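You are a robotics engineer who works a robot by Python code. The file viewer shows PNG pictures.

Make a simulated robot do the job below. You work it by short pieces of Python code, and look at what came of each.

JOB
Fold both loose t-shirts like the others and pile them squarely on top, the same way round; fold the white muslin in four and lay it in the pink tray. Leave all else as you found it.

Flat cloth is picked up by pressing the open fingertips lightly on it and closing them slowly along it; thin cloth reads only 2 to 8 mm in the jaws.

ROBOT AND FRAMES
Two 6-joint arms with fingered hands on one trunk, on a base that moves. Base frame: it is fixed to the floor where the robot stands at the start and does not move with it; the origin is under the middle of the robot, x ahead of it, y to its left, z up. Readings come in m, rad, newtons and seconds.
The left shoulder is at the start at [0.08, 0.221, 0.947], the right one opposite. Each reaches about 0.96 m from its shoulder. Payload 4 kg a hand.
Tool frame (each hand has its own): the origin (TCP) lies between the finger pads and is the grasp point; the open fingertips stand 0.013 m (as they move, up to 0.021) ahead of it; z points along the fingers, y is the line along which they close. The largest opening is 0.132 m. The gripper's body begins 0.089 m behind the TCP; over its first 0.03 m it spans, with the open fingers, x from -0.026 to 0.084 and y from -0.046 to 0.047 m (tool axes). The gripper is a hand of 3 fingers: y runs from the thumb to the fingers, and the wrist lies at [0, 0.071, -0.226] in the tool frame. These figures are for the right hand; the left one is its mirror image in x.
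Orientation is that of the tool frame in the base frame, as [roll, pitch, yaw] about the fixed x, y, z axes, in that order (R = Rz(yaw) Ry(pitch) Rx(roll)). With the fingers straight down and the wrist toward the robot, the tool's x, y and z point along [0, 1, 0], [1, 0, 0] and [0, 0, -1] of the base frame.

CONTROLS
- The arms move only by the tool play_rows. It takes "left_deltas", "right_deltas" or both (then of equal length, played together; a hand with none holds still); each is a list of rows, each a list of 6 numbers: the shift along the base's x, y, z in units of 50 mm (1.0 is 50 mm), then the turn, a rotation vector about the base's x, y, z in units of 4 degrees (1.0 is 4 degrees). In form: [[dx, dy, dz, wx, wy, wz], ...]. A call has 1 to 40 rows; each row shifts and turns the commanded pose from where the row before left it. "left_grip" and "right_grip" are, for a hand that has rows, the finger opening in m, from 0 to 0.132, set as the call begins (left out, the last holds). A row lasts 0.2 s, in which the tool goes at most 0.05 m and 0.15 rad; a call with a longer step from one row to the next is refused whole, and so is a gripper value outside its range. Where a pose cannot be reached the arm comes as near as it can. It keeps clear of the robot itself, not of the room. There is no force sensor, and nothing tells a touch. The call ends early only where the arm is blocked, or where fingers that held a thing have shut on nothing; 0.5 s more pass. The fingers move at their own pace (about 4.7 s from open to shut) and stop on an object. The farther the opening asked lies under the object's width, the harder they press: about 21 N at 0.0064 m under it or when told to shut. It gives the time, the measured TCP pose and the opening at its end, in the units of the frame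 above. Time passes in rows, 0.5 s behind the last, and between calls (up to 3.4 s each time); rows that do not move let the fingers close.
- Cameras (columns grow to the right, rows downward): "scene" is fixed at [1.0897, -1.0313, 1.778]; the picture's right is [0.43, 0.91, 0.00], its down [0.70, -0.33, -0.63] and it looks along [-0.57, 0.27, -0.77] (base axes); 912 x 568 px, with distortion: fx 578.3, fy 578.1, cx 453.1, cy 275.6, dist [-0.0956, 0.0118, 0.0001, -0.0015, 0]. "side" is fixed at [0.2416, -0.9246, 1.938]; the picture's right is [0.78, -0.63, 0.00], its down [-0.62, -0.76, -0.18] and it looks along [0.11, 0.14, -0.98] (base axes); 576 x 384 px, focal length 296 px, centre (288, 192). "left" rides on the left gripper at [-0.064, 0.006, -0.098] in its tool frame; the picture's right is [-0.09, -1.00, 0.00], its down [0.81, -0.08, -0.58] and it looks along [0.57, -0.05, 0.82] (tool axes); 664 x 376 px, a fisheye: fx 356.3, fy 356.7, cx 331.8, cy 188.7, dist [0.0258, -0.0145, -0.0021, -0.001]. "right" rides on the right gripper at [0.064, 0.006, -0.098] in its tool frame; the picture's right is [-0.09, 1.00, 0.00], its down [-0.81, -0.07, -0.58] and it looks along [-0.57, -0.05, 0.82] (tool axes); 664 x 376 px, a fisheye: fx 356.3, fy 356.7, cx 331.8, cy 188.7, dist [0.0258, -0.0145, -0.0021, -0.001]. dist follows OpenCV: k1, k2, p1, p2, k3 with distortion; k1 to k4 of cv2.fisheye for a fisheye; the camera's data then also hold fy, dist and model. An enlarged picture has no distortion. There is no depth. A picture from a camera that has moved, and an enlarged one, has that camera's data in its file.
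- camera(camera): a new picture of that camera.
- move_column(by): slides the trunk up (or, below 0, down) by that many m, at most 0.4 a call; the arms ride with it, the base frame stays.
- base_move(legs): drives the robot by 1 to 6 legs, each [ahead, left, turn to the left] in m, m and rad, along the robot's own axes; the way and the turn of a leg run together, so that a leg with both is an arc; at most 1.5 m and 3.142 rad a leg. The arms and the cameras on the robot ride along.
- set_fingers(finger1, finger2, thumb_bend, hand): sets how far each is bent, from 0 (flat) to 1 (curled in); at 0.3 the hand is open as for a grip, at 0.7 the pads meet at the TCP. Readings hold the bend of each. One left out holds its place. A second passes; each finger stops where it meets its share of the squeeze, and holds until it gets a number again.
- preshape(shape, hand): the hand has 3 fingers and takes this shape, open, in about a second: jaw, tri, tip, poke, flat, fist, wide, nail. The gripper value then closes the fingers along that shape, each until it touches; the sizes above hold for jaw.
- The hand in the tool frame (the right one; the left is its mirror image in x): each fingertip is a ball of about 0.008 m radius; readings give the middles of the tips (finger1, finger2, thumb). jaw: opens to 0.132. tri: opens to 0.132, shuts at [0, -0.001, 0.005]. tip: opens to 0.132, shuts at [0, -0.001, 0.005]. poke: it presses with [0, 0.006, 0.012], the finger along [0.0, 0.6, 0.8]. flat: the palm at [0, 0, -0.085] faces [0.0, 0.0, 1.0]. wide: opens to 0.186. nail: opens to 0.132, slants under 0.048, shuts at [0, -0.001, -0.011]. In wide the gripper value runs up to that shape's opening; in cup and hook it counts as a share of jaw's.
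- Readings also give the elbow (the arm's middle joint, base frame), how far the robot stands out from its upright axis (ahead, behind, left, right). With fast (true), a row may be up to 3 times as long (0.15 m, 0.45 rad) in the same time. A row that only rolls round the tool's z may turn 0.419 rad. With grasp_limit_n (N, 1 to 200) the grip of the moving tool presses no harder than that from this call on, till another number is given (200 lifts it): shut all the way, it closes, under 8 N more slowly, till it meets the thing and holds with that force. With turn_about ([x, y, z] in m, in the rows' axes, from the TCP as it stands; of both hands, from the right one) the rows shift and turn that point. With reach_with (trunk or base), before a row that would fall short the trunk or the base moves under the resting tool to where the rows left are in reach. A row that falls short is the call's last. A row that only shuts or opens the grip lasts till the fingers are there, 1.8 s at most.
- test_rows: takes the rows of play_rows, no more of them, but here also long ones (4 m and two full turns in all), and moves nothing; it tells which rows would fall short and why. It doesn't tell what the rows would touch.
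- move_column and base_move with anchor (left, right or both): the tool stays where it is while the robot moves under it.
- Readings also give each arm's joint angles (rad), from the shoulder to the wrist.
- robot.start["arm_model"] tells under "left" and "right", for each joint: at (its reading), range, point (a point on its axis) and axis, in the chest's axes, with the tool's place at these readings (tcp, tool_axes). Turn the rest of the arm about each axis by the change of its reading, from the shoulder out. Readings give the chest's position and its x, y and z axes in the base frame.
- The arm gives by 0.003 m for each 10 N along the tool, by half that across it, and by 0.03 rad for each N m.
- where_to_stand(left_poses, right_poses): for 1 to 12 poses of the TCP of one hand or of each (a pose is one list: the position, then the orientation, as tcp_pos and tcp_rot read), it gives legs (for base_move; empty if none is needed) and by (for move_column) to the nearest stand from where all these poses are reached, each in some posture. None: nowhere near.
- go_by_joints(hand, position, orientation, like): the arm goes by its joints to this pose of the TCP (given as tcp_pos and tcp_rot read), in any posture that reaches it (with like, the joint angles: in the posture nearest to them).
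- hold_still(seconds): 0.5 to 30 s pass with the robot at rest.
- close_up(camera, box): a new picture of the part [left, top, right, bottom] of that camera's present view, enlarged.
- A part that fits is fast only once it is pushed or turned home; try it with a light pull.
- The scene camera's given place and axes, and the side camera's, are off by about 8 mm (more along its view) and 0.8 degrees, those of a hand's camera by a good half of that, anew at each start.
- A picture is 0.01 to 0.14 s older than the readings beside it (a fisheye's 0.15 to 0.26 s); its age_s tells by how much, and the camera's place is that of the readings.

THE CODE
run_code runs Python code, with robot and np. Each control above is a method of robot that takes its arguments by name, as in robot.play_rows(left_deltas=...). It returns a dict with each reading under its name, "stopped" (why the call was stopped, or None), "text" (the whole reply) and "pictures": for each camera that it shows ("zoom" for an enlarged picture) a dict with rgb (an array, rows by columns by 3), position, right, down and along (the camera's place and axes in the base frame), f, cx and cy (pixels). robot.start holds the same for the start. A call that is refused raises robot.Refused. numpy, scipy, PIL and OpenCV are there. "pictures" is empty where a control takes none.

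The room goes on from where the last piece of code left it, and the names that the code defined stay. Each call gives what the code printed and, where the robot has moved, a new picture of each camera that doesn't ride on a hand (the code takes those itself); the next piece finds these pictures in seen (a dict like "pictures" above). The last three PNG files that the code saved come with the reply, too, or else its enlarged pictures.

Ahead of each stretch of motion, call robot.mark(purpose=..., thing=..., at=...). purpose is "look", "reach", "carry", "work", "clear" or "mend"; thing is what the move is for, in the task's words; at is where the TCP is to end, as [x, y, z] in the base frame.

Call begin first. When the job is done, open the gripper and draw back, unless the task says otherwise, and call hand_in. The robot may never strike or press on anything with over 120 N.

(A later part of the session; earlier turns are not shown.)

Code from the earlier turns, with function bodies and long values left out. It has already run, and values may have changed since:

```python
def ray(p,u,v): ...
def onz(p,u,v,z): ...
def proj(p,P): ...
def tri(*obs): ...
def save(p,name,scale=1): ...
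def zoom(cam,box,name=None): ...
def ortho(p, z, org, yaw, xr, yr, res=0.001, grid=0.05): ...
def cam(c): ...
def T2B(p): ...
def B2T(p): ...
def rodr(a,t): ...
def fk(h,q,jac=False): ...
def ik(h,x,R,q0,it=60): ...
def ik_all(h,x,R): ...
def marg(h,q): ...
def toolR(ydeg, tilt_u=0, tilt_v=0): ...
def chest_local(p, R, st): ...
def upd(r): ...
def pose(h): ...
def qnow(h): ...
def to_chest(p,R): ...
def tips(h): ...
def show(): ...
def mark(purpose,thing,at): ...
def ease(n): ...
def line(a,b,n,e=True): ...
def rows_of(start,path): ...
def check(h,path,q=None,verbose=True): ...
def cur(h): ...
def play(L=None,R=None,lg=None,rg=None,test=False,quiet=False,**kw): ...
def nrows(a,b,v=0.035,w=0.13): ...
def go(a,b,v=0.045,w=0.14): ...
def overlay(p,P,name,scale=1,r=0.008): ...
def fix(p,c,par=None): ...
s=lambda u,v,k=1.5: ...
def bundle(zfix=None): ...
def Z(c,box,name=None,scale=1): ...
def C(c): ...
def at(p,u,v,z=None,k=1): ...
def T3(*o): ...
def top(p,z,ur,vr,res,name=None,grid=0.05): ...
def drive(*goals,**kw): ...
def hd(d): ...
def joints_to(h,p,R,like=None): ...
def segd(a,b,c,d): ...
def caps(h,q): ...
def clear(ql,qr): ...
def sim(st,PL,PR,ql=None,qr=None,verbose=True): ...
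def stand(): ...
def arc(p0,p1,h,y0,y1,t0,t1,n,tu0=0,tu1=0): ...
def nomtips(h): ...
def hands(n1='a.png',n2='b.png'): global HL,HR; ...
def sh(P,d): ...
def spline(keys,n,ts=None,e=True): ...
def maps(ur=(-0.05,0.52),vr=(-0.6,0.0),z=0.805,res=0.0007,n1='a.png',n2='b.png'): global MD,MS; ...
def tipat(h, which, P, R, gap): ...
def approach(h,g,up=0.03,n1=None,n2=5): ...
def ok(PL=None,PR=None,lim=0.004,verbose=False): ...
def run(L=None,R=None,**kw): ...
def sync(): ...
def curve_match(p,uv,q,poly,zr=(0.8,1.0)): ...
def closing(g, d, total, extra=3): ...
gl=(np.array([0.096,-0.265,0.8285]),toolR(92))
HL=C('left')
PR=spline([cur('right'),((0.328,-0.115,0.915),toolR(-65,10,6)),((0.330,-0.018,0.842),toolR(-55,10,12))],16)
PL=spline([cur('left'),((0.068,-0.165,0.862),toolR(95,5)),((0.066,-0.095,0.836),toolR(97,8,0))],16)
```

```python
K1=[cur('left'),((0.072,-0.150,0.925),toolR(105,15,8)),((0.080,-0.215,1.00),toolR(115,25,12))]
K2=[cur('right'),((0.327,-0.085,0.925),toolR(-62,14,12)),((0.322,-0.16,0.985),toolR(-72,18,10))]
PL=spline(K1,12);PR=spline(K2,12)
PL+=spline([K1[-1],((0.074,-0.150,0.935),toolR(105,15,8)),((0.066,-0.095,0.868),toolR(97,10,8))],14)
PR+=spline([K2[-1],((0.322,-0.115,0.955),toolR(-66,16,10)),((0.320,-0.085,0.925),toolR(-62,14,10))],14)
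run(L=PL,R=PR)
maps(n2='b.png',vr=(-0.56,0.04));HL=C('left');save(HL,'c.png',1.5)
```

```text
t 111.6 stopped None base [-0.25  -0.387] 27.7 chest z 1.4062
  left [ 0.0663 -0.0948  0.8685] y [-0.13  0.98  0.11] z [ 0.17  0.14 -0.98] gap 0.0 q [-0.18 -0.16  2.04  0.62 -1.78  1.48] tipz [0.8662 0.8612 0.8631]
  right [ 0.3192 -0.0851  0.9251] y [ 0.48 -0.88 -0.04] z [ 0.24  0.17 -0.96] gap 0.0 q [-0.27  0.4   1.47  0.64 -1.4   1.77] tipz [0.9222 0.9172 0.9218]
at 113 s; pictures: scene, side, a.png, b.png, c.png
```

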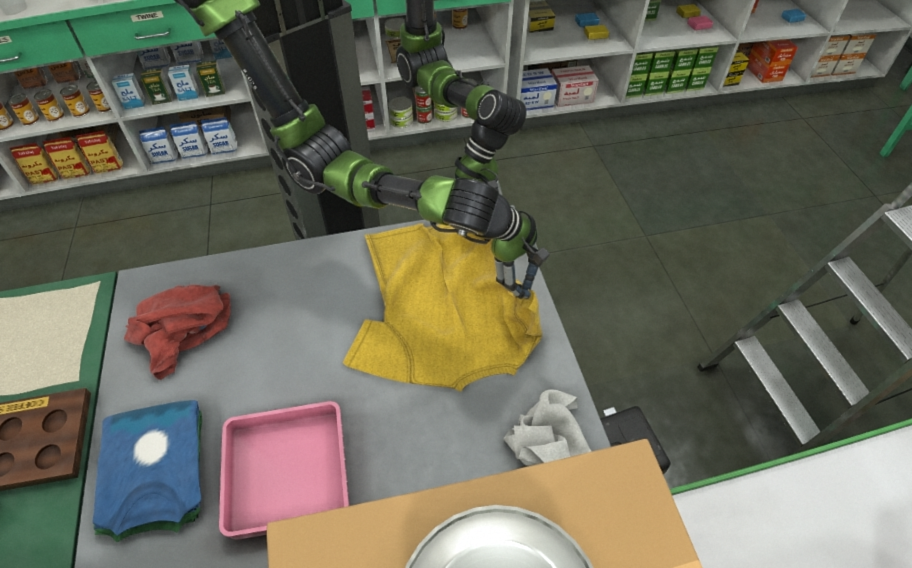

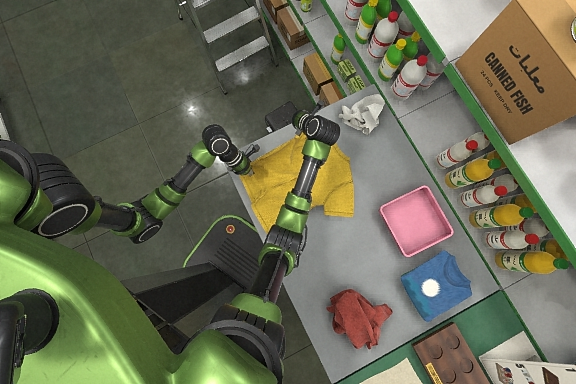

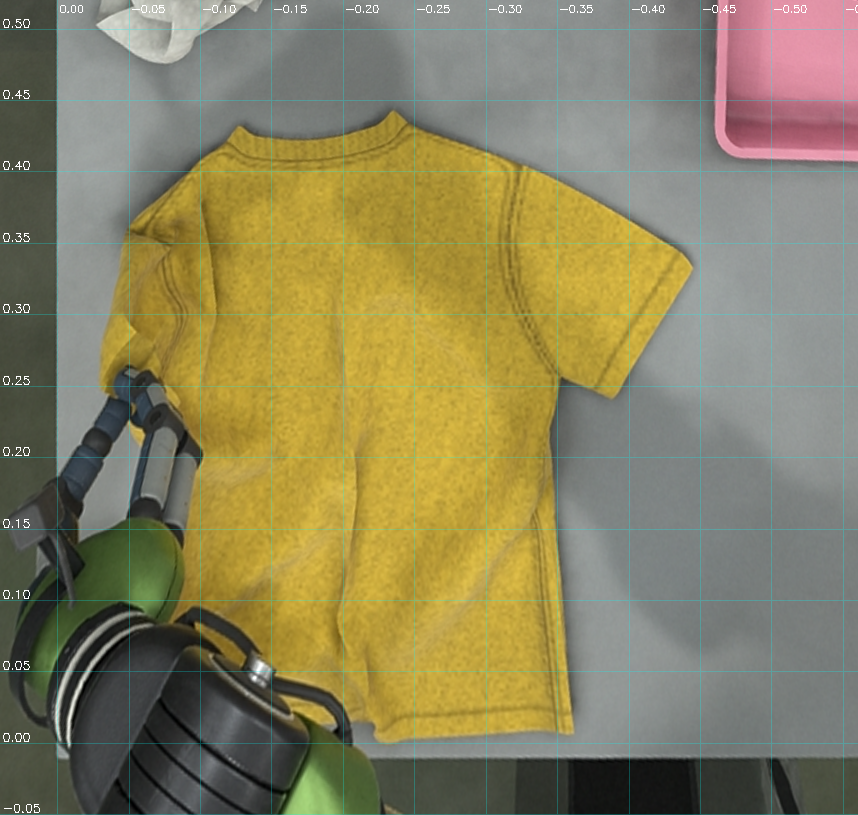

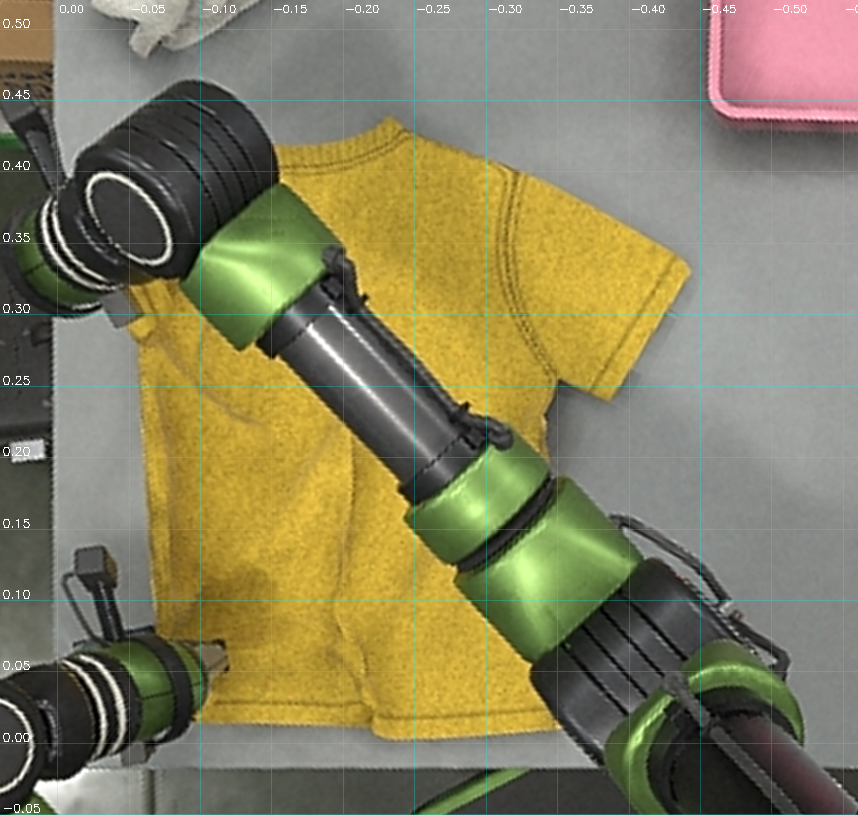

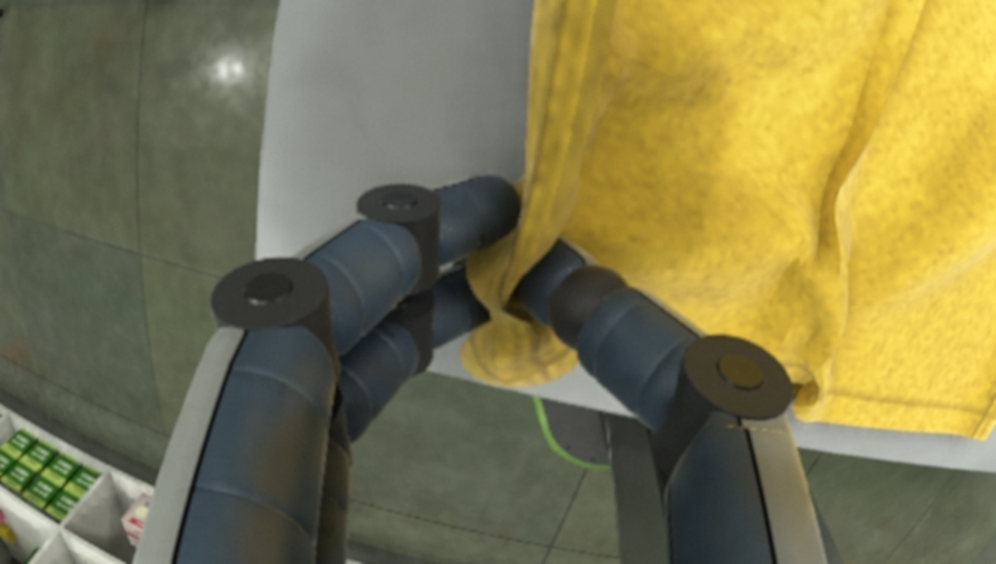

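```python
mark('work','yellow t-shirt, fold the left side in',(0.315,-0.22,0.83))
PL=spline([cur('left'),((0.066,-0.122,0.858),toolR(95,8,15)),((0.066,-0.152,0.834),toolR(92,5,25))],13)
PR=spline([cur('right'),((0.318,-0.150,0.905),toolR(-58,14,14)),((0.316,-0.212,0.838),toolR(-50,12,18))],13)
run(L=PL,R=PR)
maps(n2='b.png',vr=(-0.56,0.04));HR=C('right');save(HR,'c.png',1.5)
```

```text
t 117.0 stopped None base [-0.25  -0.387] 27.7 chest z 1.4062
  left [ 0.0662 -0.152   0.8346] y [-0.05  0.91  0.42] z [ 0.08  0.42 -0.9 ] gap 0.0 q [-0.58 -0.14  1.93  0.25 -1.66  1.7 ] tipz [0.833  0.8306 0.8278]
  right [ 0.3159 -0.212   0.8378] y [ 0.65 -0.75 -0.1 ] z [ 0.2   0.3  -0.93] gap 0.0 q [-0.    0.18  1.5   0.86 -1.54  1.26] tipz [0.8354 0.8291 0.835 ]
at 117 s; pictures: scene, side, a.png, b.png, c.png
```

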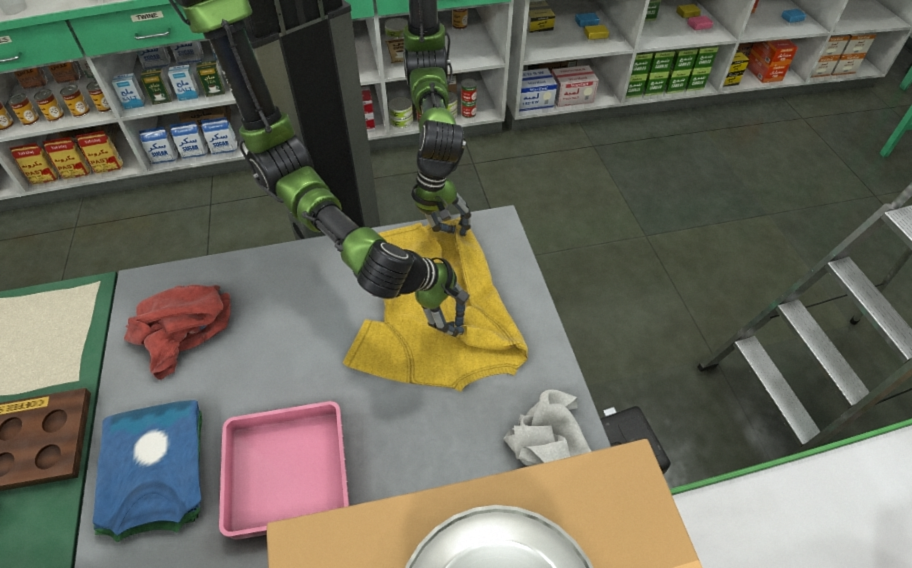

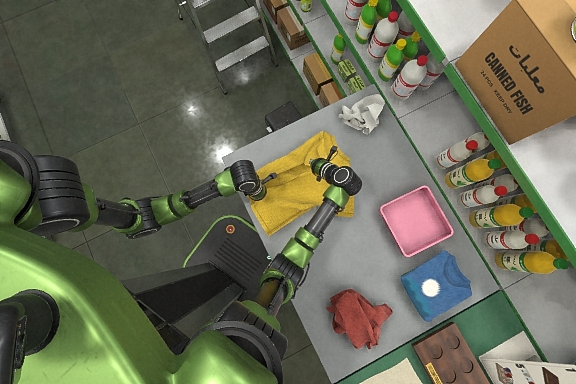

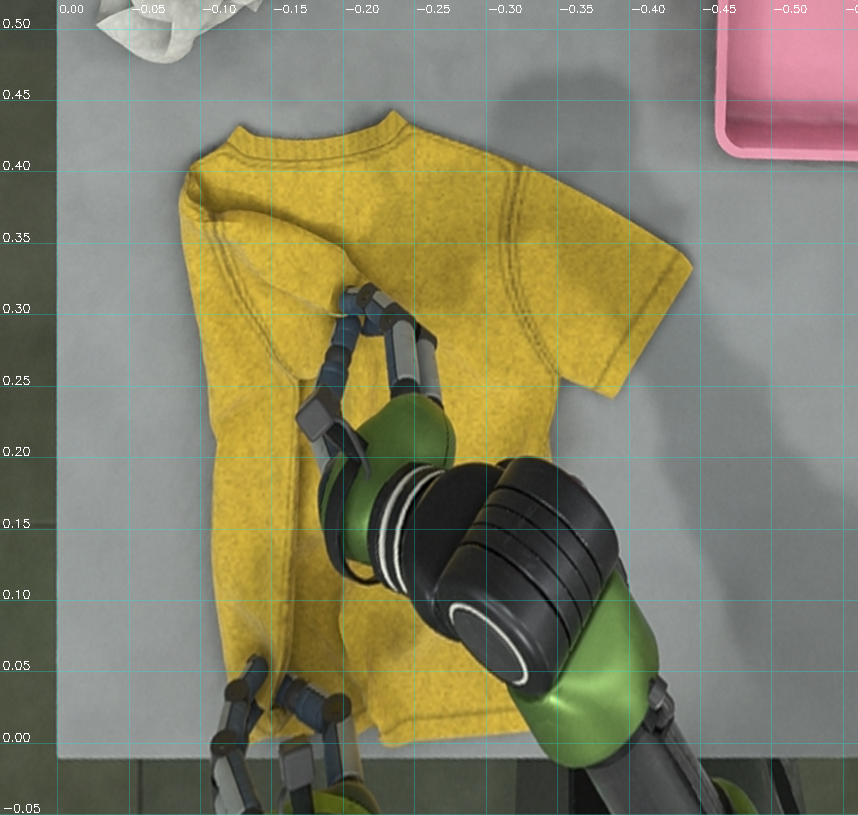

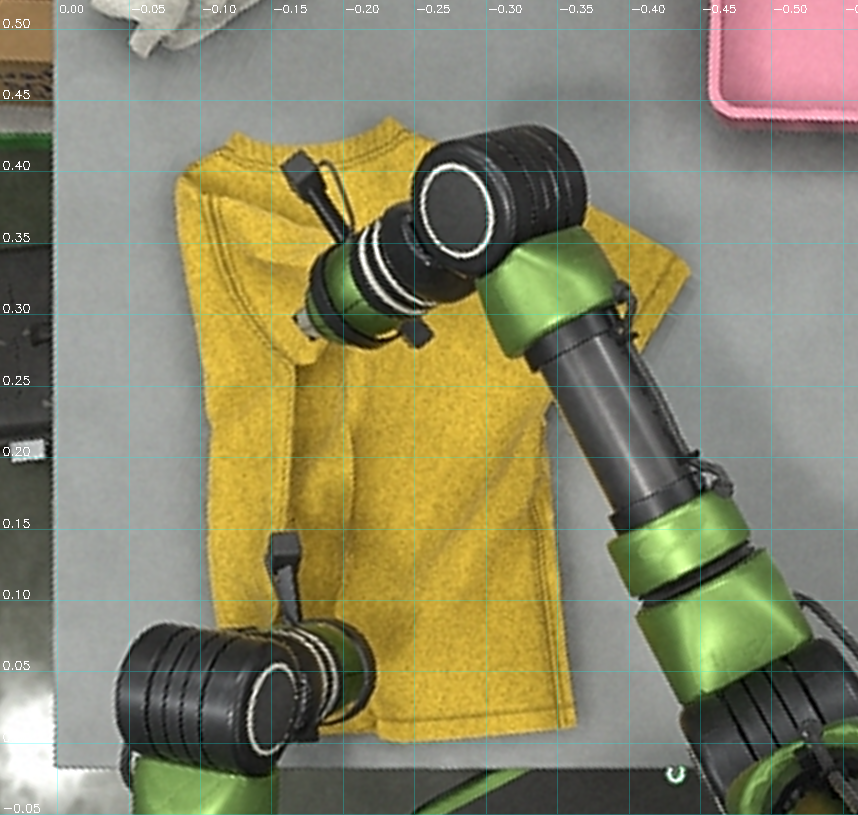

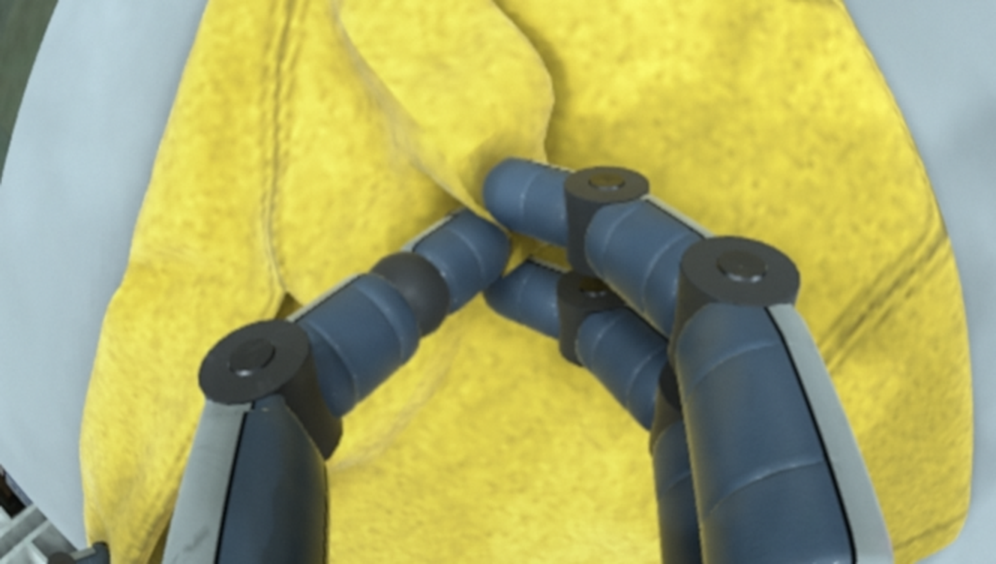

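```python
a=cur('left');b=cur('right')
a1=((0.064,-0.160,0.828),toolR(92,5,25));b1=((0.320,-0.232,0.828),toolR(-50,10,12))
run(L=line(a,a1,5),R=line(b,b1,5),quiet=True)
mark('clear','yellow t-shirt',(0.31,-0.28,0.88))
a2=sh(a1,(0,-0.002,0.007));b2=sh(b1,(0,0,0.006))
PL=line(a1,a2,5,False)+line(a2,((0.06,-0.215,0.885),toolR(90,5,15)),8)
PR=line(b1,b2,5,False)+line(b2,((0.31,-0.27,0.89),toolR(-70,10,8)),8)
run(L=PL,R=PR,lg=0.028,rg=0.028)
maps(n2='b.png',vr=(-0.56,0.04));Z('scene',[330,205,560,400],'c.png');
```

```text
t 121.4 stopped None base [-0.25  -0.387] 27.7 chest z 1.4062
  left [ 0.0598 -0.2147  0.8852] y [-0.01  0.96  0.26] z [ 0.08  0.26 -0.96] gap 0.0297 q [-0.65 -0.11  2.06  0.42 -1.78  1.83] tipz [0.8874 0.8848 0.8751]
  right [ 0.3099 -0.2702  0.8896] y [ 0.35 -0.93 -0.07] z [ 0.17  0.14 -0.97] gap 0.0294 q [ 0.04  0.1   1.78  0.75 -1.58  1.7 ] tipz [0.8855 0.8804 0.887 ]
at 121 s; pictures: scene, side, a.png, b.png, c.png
```

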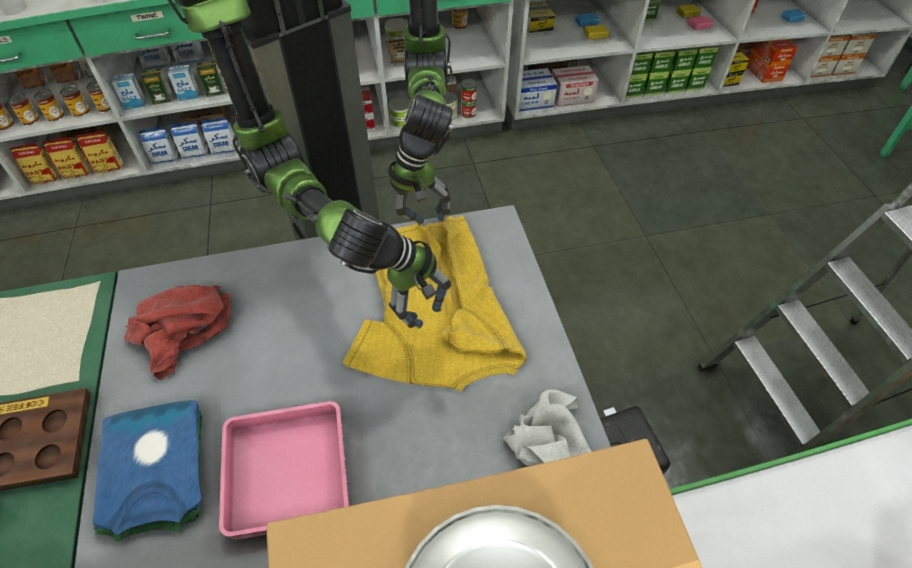

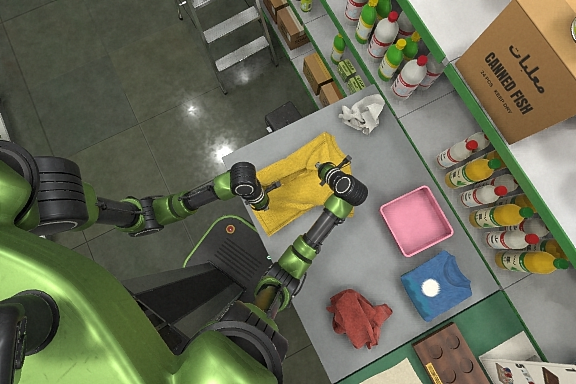

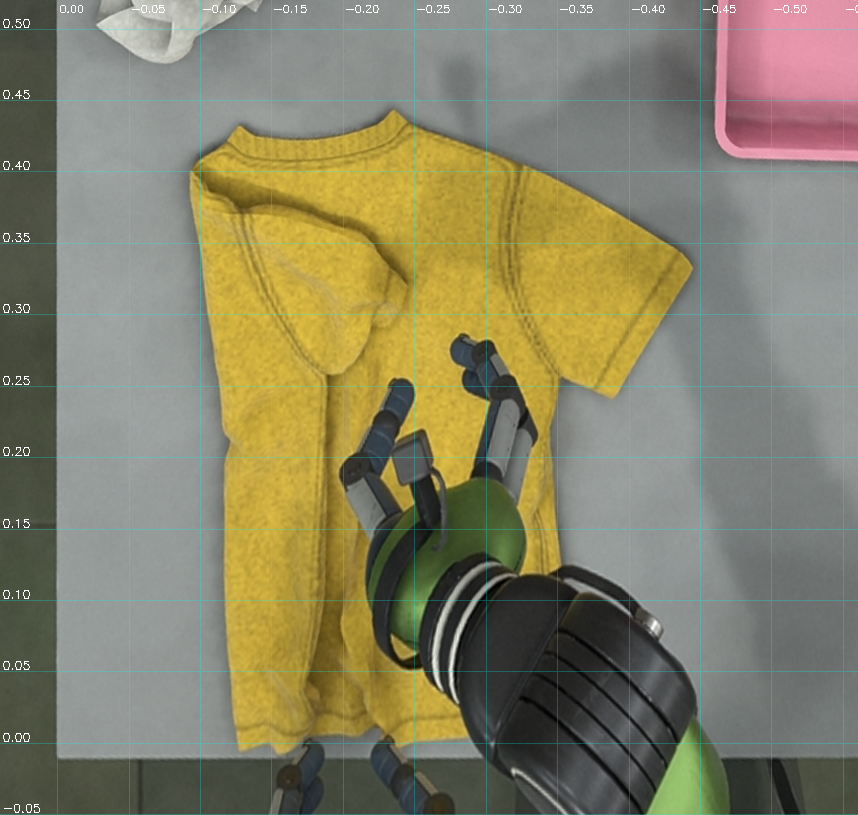

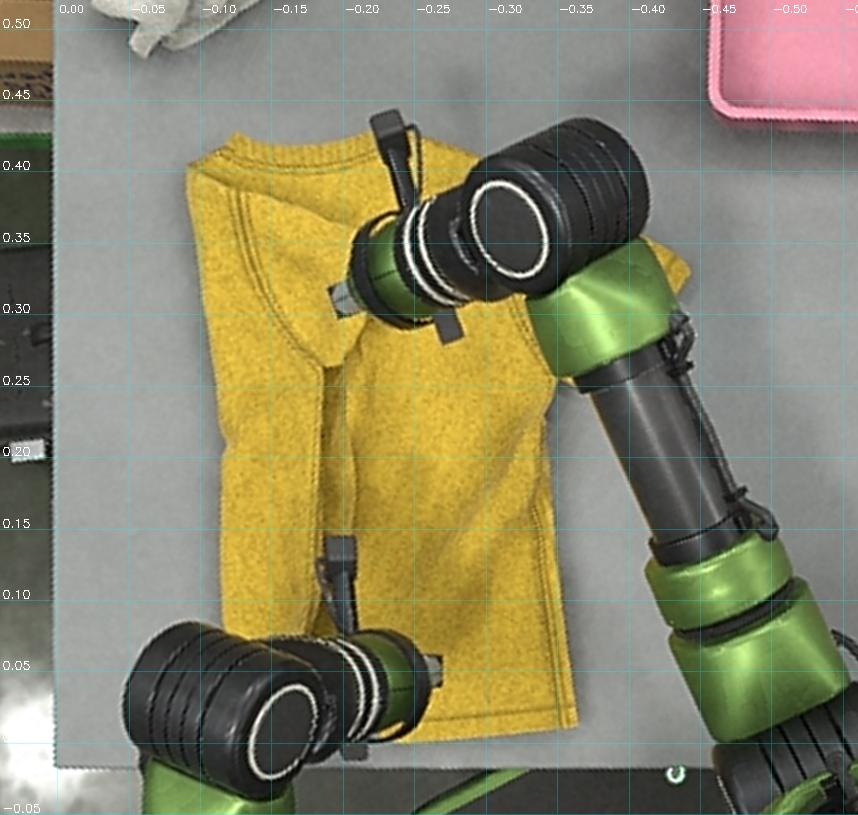

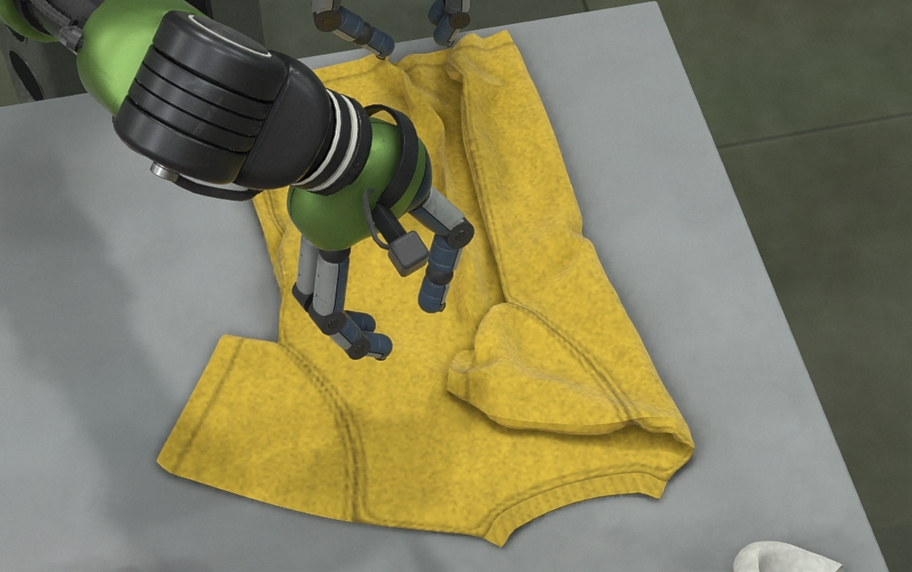

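```python
gr=(np.array([0.333,-0.445,0.8150])+hd(104)*0.036,toolR(-76));gl=(np.array([0.033,-0.3365,0.8150]),toolR(93))
mark('reach','yellow t-shirt, right sleeve and hem corner',gr[0])
PL=approach('left',gl,0.028,10);PR=approach('right',gr,0.028,10)
run(L=PL,R=PR)
hands()
```

```text
t 124.9 stopped None base [-0.25  -0.387] 27.7 chest z 1.4063
  left [ 0.033  -0.3369  0.8161] y [-0.05  1.    0.01] z [ 0.    0.01 -1.  ] gap 0.0301 q [-0.83 -0.13  1.85  0.63 -1.44  1.98] tipz [0.8116 0.8108 0.8116]
  right [ 0.3246 -0.4108  0.8159] y [ 0.25 -0.97  0.  ] z [-0. -0. -1.] gap 0.0294 q [ 0.33  0.12  1.57  0.7  -1.73  1.57] tipz [0.8107 0.8107 0.8115]
at 125 s; pictures: scene, side, a.png, b.png
```

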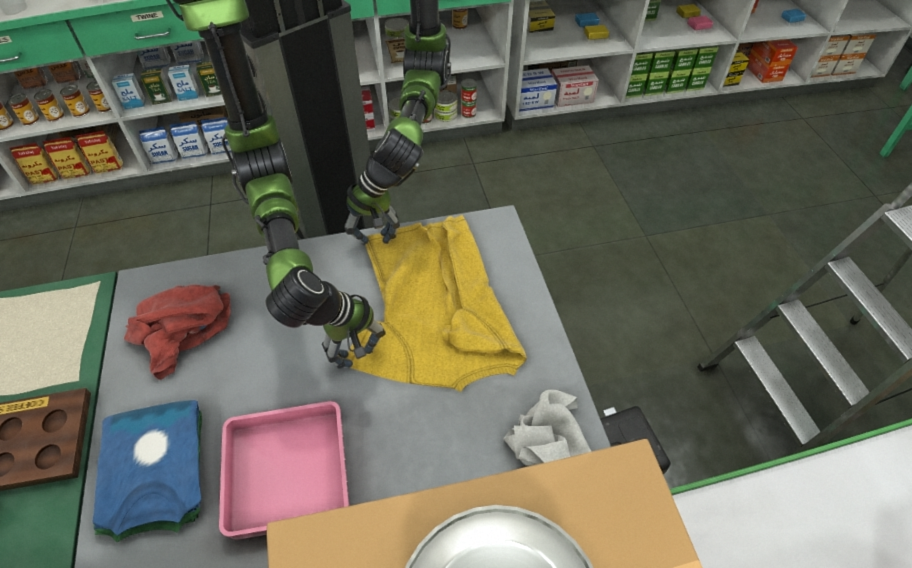

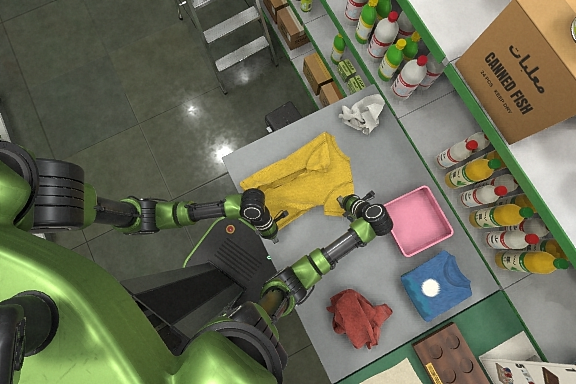

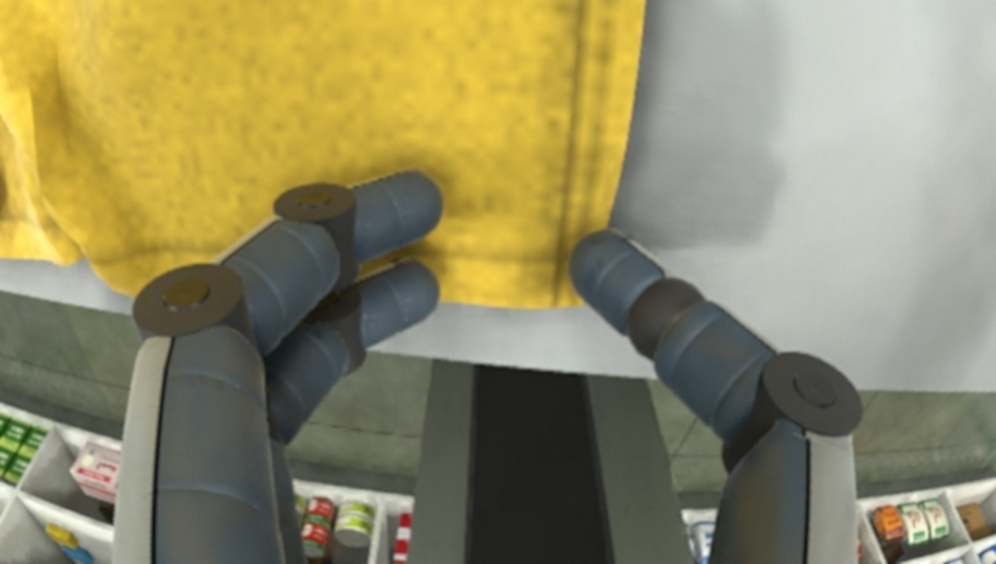

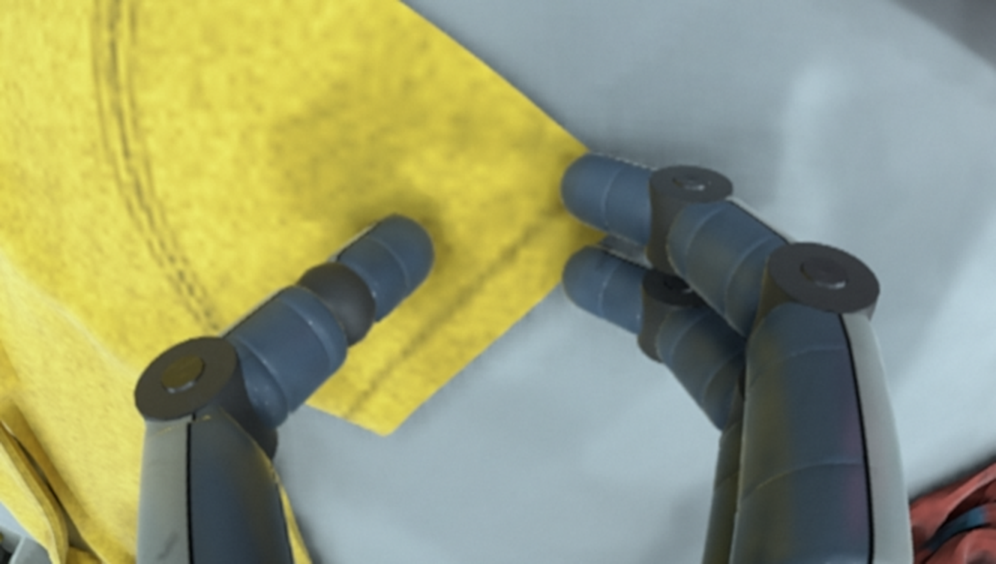

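```python
mark('work','yellow t-shirt, fold the right side in',(0.305,-0.19,0.835))
PL=closing(gl,hd(93),0.0165);PR=closing(gr,hd(104),0.0165)
run(L=PL,R=PR,lg=0,rg=0,quiet=True)
HL=C('left');save(HL,'a.png',1.5)
PL=spline([cur('left'),((0.032,-0.315,0.833),toolR(93,0,-6)),((0.031,-0.305,0.840),toolR(93,0,-15))],10)
PR=spline([cur('right'),((0.318,-0.372,0.868),toolR(-80,0,-4)),((0.314,-0.305,0.902),toolR(-86,0,-12))],10)
run(L=PL,R=PR)
hands('b.png','c.png')
```

```text
t 130.1 stopped None base [-0.25  -0.387] 27.7 chest z 1.4062
  left [ 0.0303 -0.3049  0.8403] y [-0.05  0.97 -0.25] z [-0.   -0.25 -0.97] gap 0.0 q [-0.57 -0.19  1.9   0.94 -1.55  1.77] tipz [0.8351 0.8355 0.8395]
  right [ 0.314  -0.305   0.9023] y [ 0.07 -0.98  0.21] z [ 0.   -0.21 -0.98] gap 0.0 q [-0.02  0.22  1.72  0.45 -1.72  2.12] tipz [0.8978 0.8987 0.8981]
at 131 s; pictures: scene, side, a.png, b.png, c.png
```

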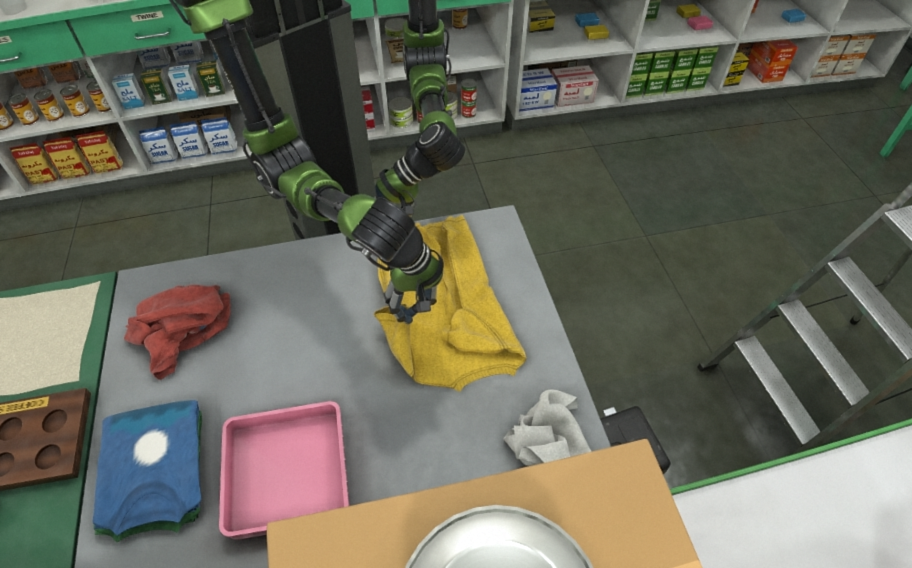

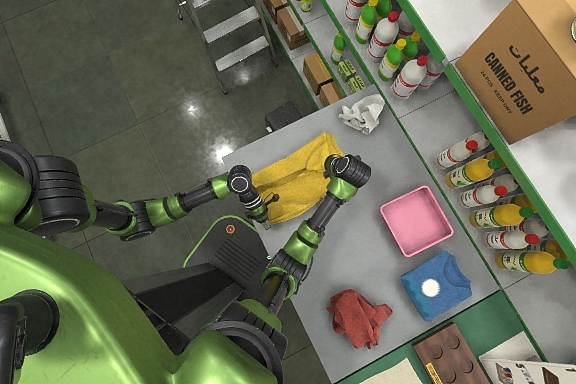

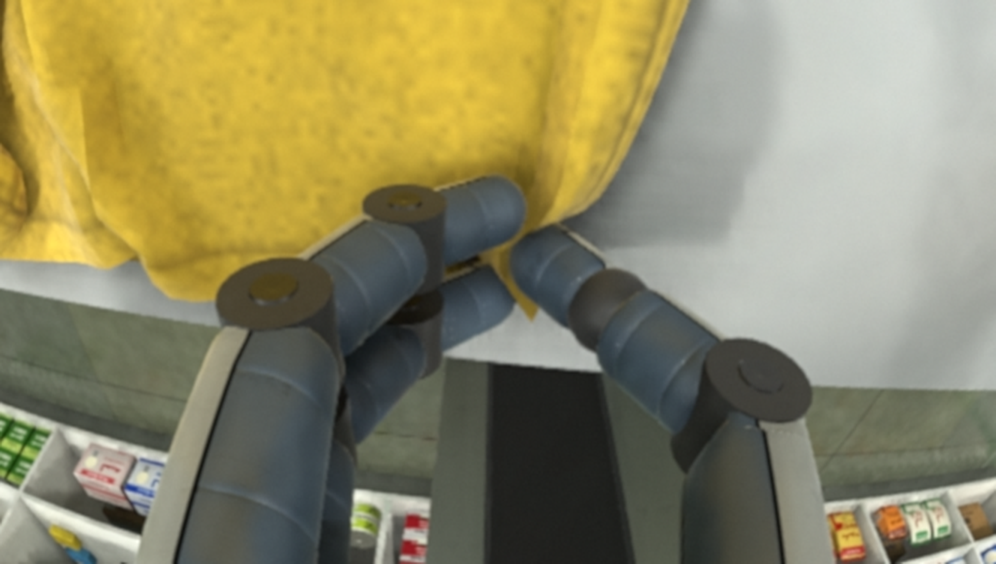

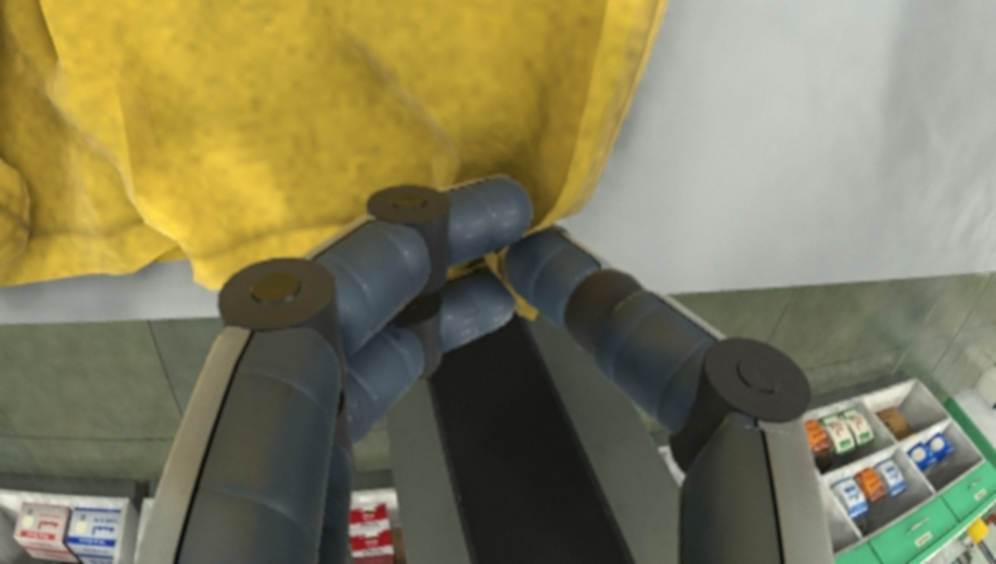

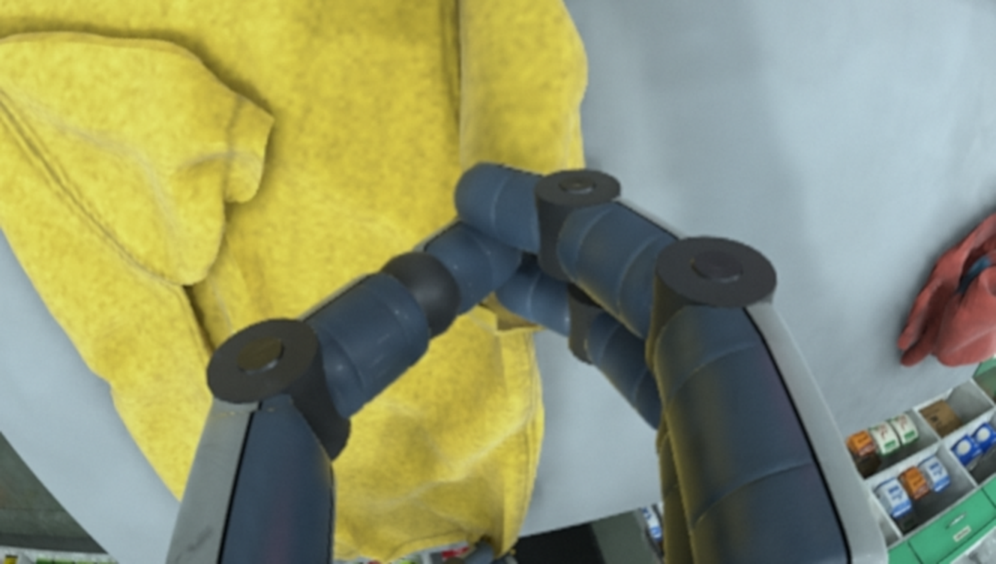

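```python
PL=spline([cur('left'),((0.030,-0.292,0.838),toolR(93,0,-30)),((0.029,-0.279,0.831),toolR(93,0,-42))],14)
PR=spline([cur('right'),((0.310,-0.245,0.898),toolR(-92,0,-22)),((0.308,-0.190,0.852),toolR(-98,0,-32))],14)
run(L=PL,R=PR)
maps(n2='b.png',vr=(-0.5,0.0));HR=C('right');save(HR,'c.png',1.5)
```

```text
t 137.9 stopped None base [-0.25  -0.387] 27.7 chest z 1.4062
  left [ 0.0283 -0.2786  0.8316] y [-0.05  0.74 -0.67] z [-0.   -0.67 -0.75] gap 0.0 q [-0.24 -0.15  1.61  1.4  -1.76  1.46] tipz [0.8261 0.8262 0.8336]
  right [ 0.3076 -0.1903  0.8518] y [-0.13 -0.84  0.52] z [-0.   -0.53 -0.85] gap 0.0 q [-0.35  0.5   1.14  0.03 -1.48  2.51] tipz [0.849  0.849  0.8473]
at 140 s; pictures: scene, side, a.png, b.png, c.png
```

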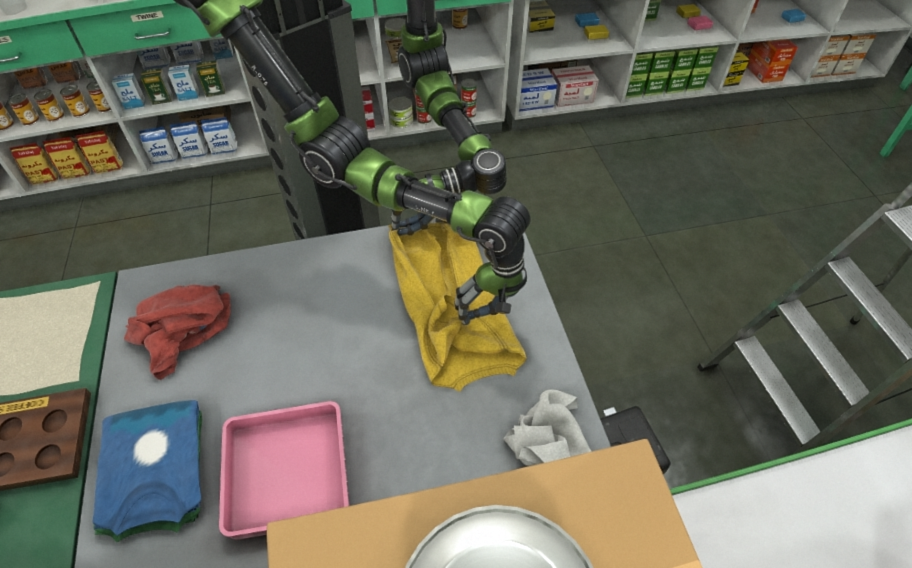

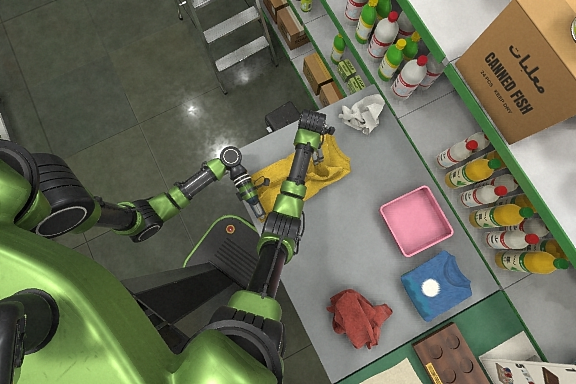

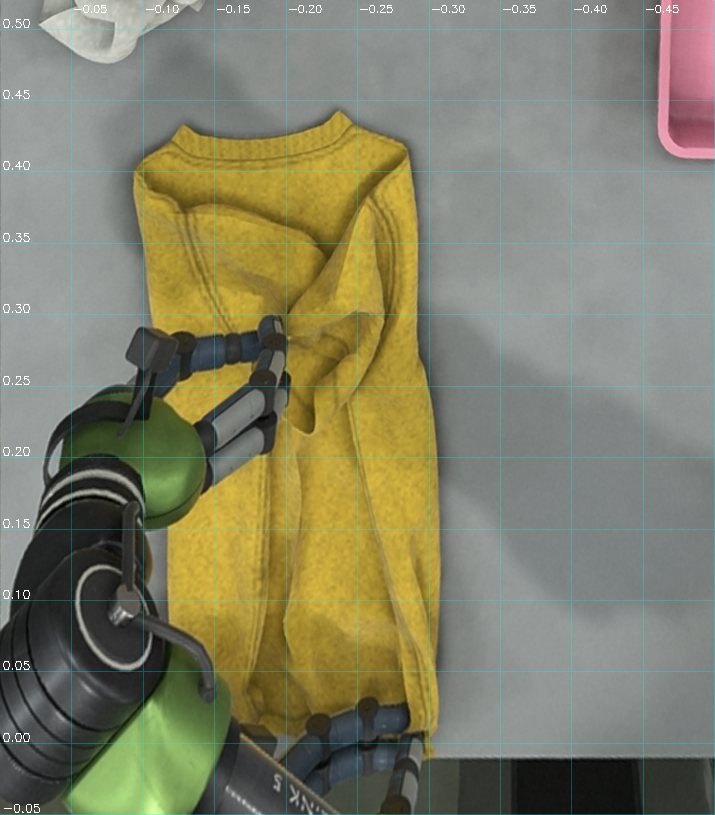

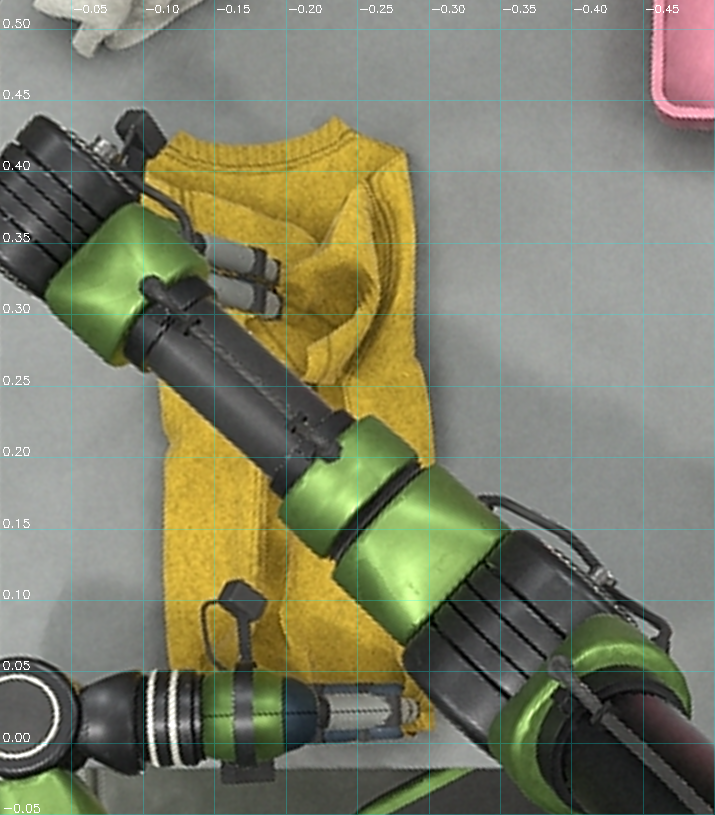

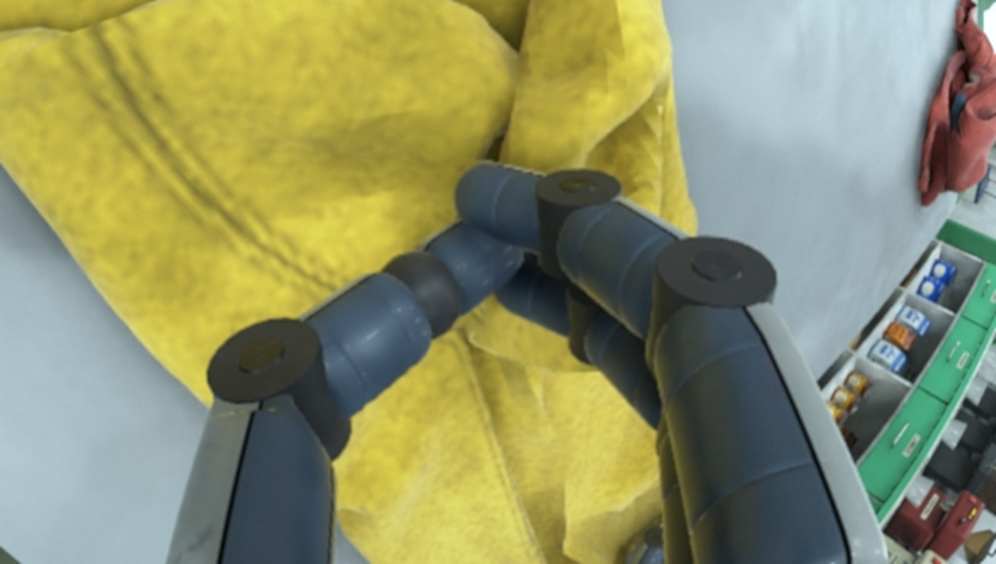

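```python
a1=((0.029,-0.268,0.831),toolR(93,0,-45));b1=((0.309,-0.157,0.843),toolR(-98,0,-32))
run(L=line(cur('left'),a1,6),R=line(cur('right'),b1,6))
maps(n2='b.png',vr=(-0.5,0.0));HL=C('left');save(HL,'c.png',1.5)
```

```text
t 141.3 stopped None base [-0.25  -0.387] 27.7 chest z 1.4062
  left [ 0.0288 -0.2673  0.8312] y [-0.05  0.71 -0.7 ] z [ 0.   -0.7  -0.71] gap 0.0 q [-0.19 -0.13  1.56  1.44 -1.81  1.43] tipz [0.8258 0.8257 0.8336]
  right [ 0.3083 -0.1573  0.8433] y [-0.13 -0.84  0.53] z [-0.   -0.53 -0.85] gap 0.0 q [-0.38  0.6   0.95  0.02 -1.39  2.55] tipz [0.8405 0.8405 0.8391]
at 143 s; pictures: scene, side, a.png, b.png, c.png
```

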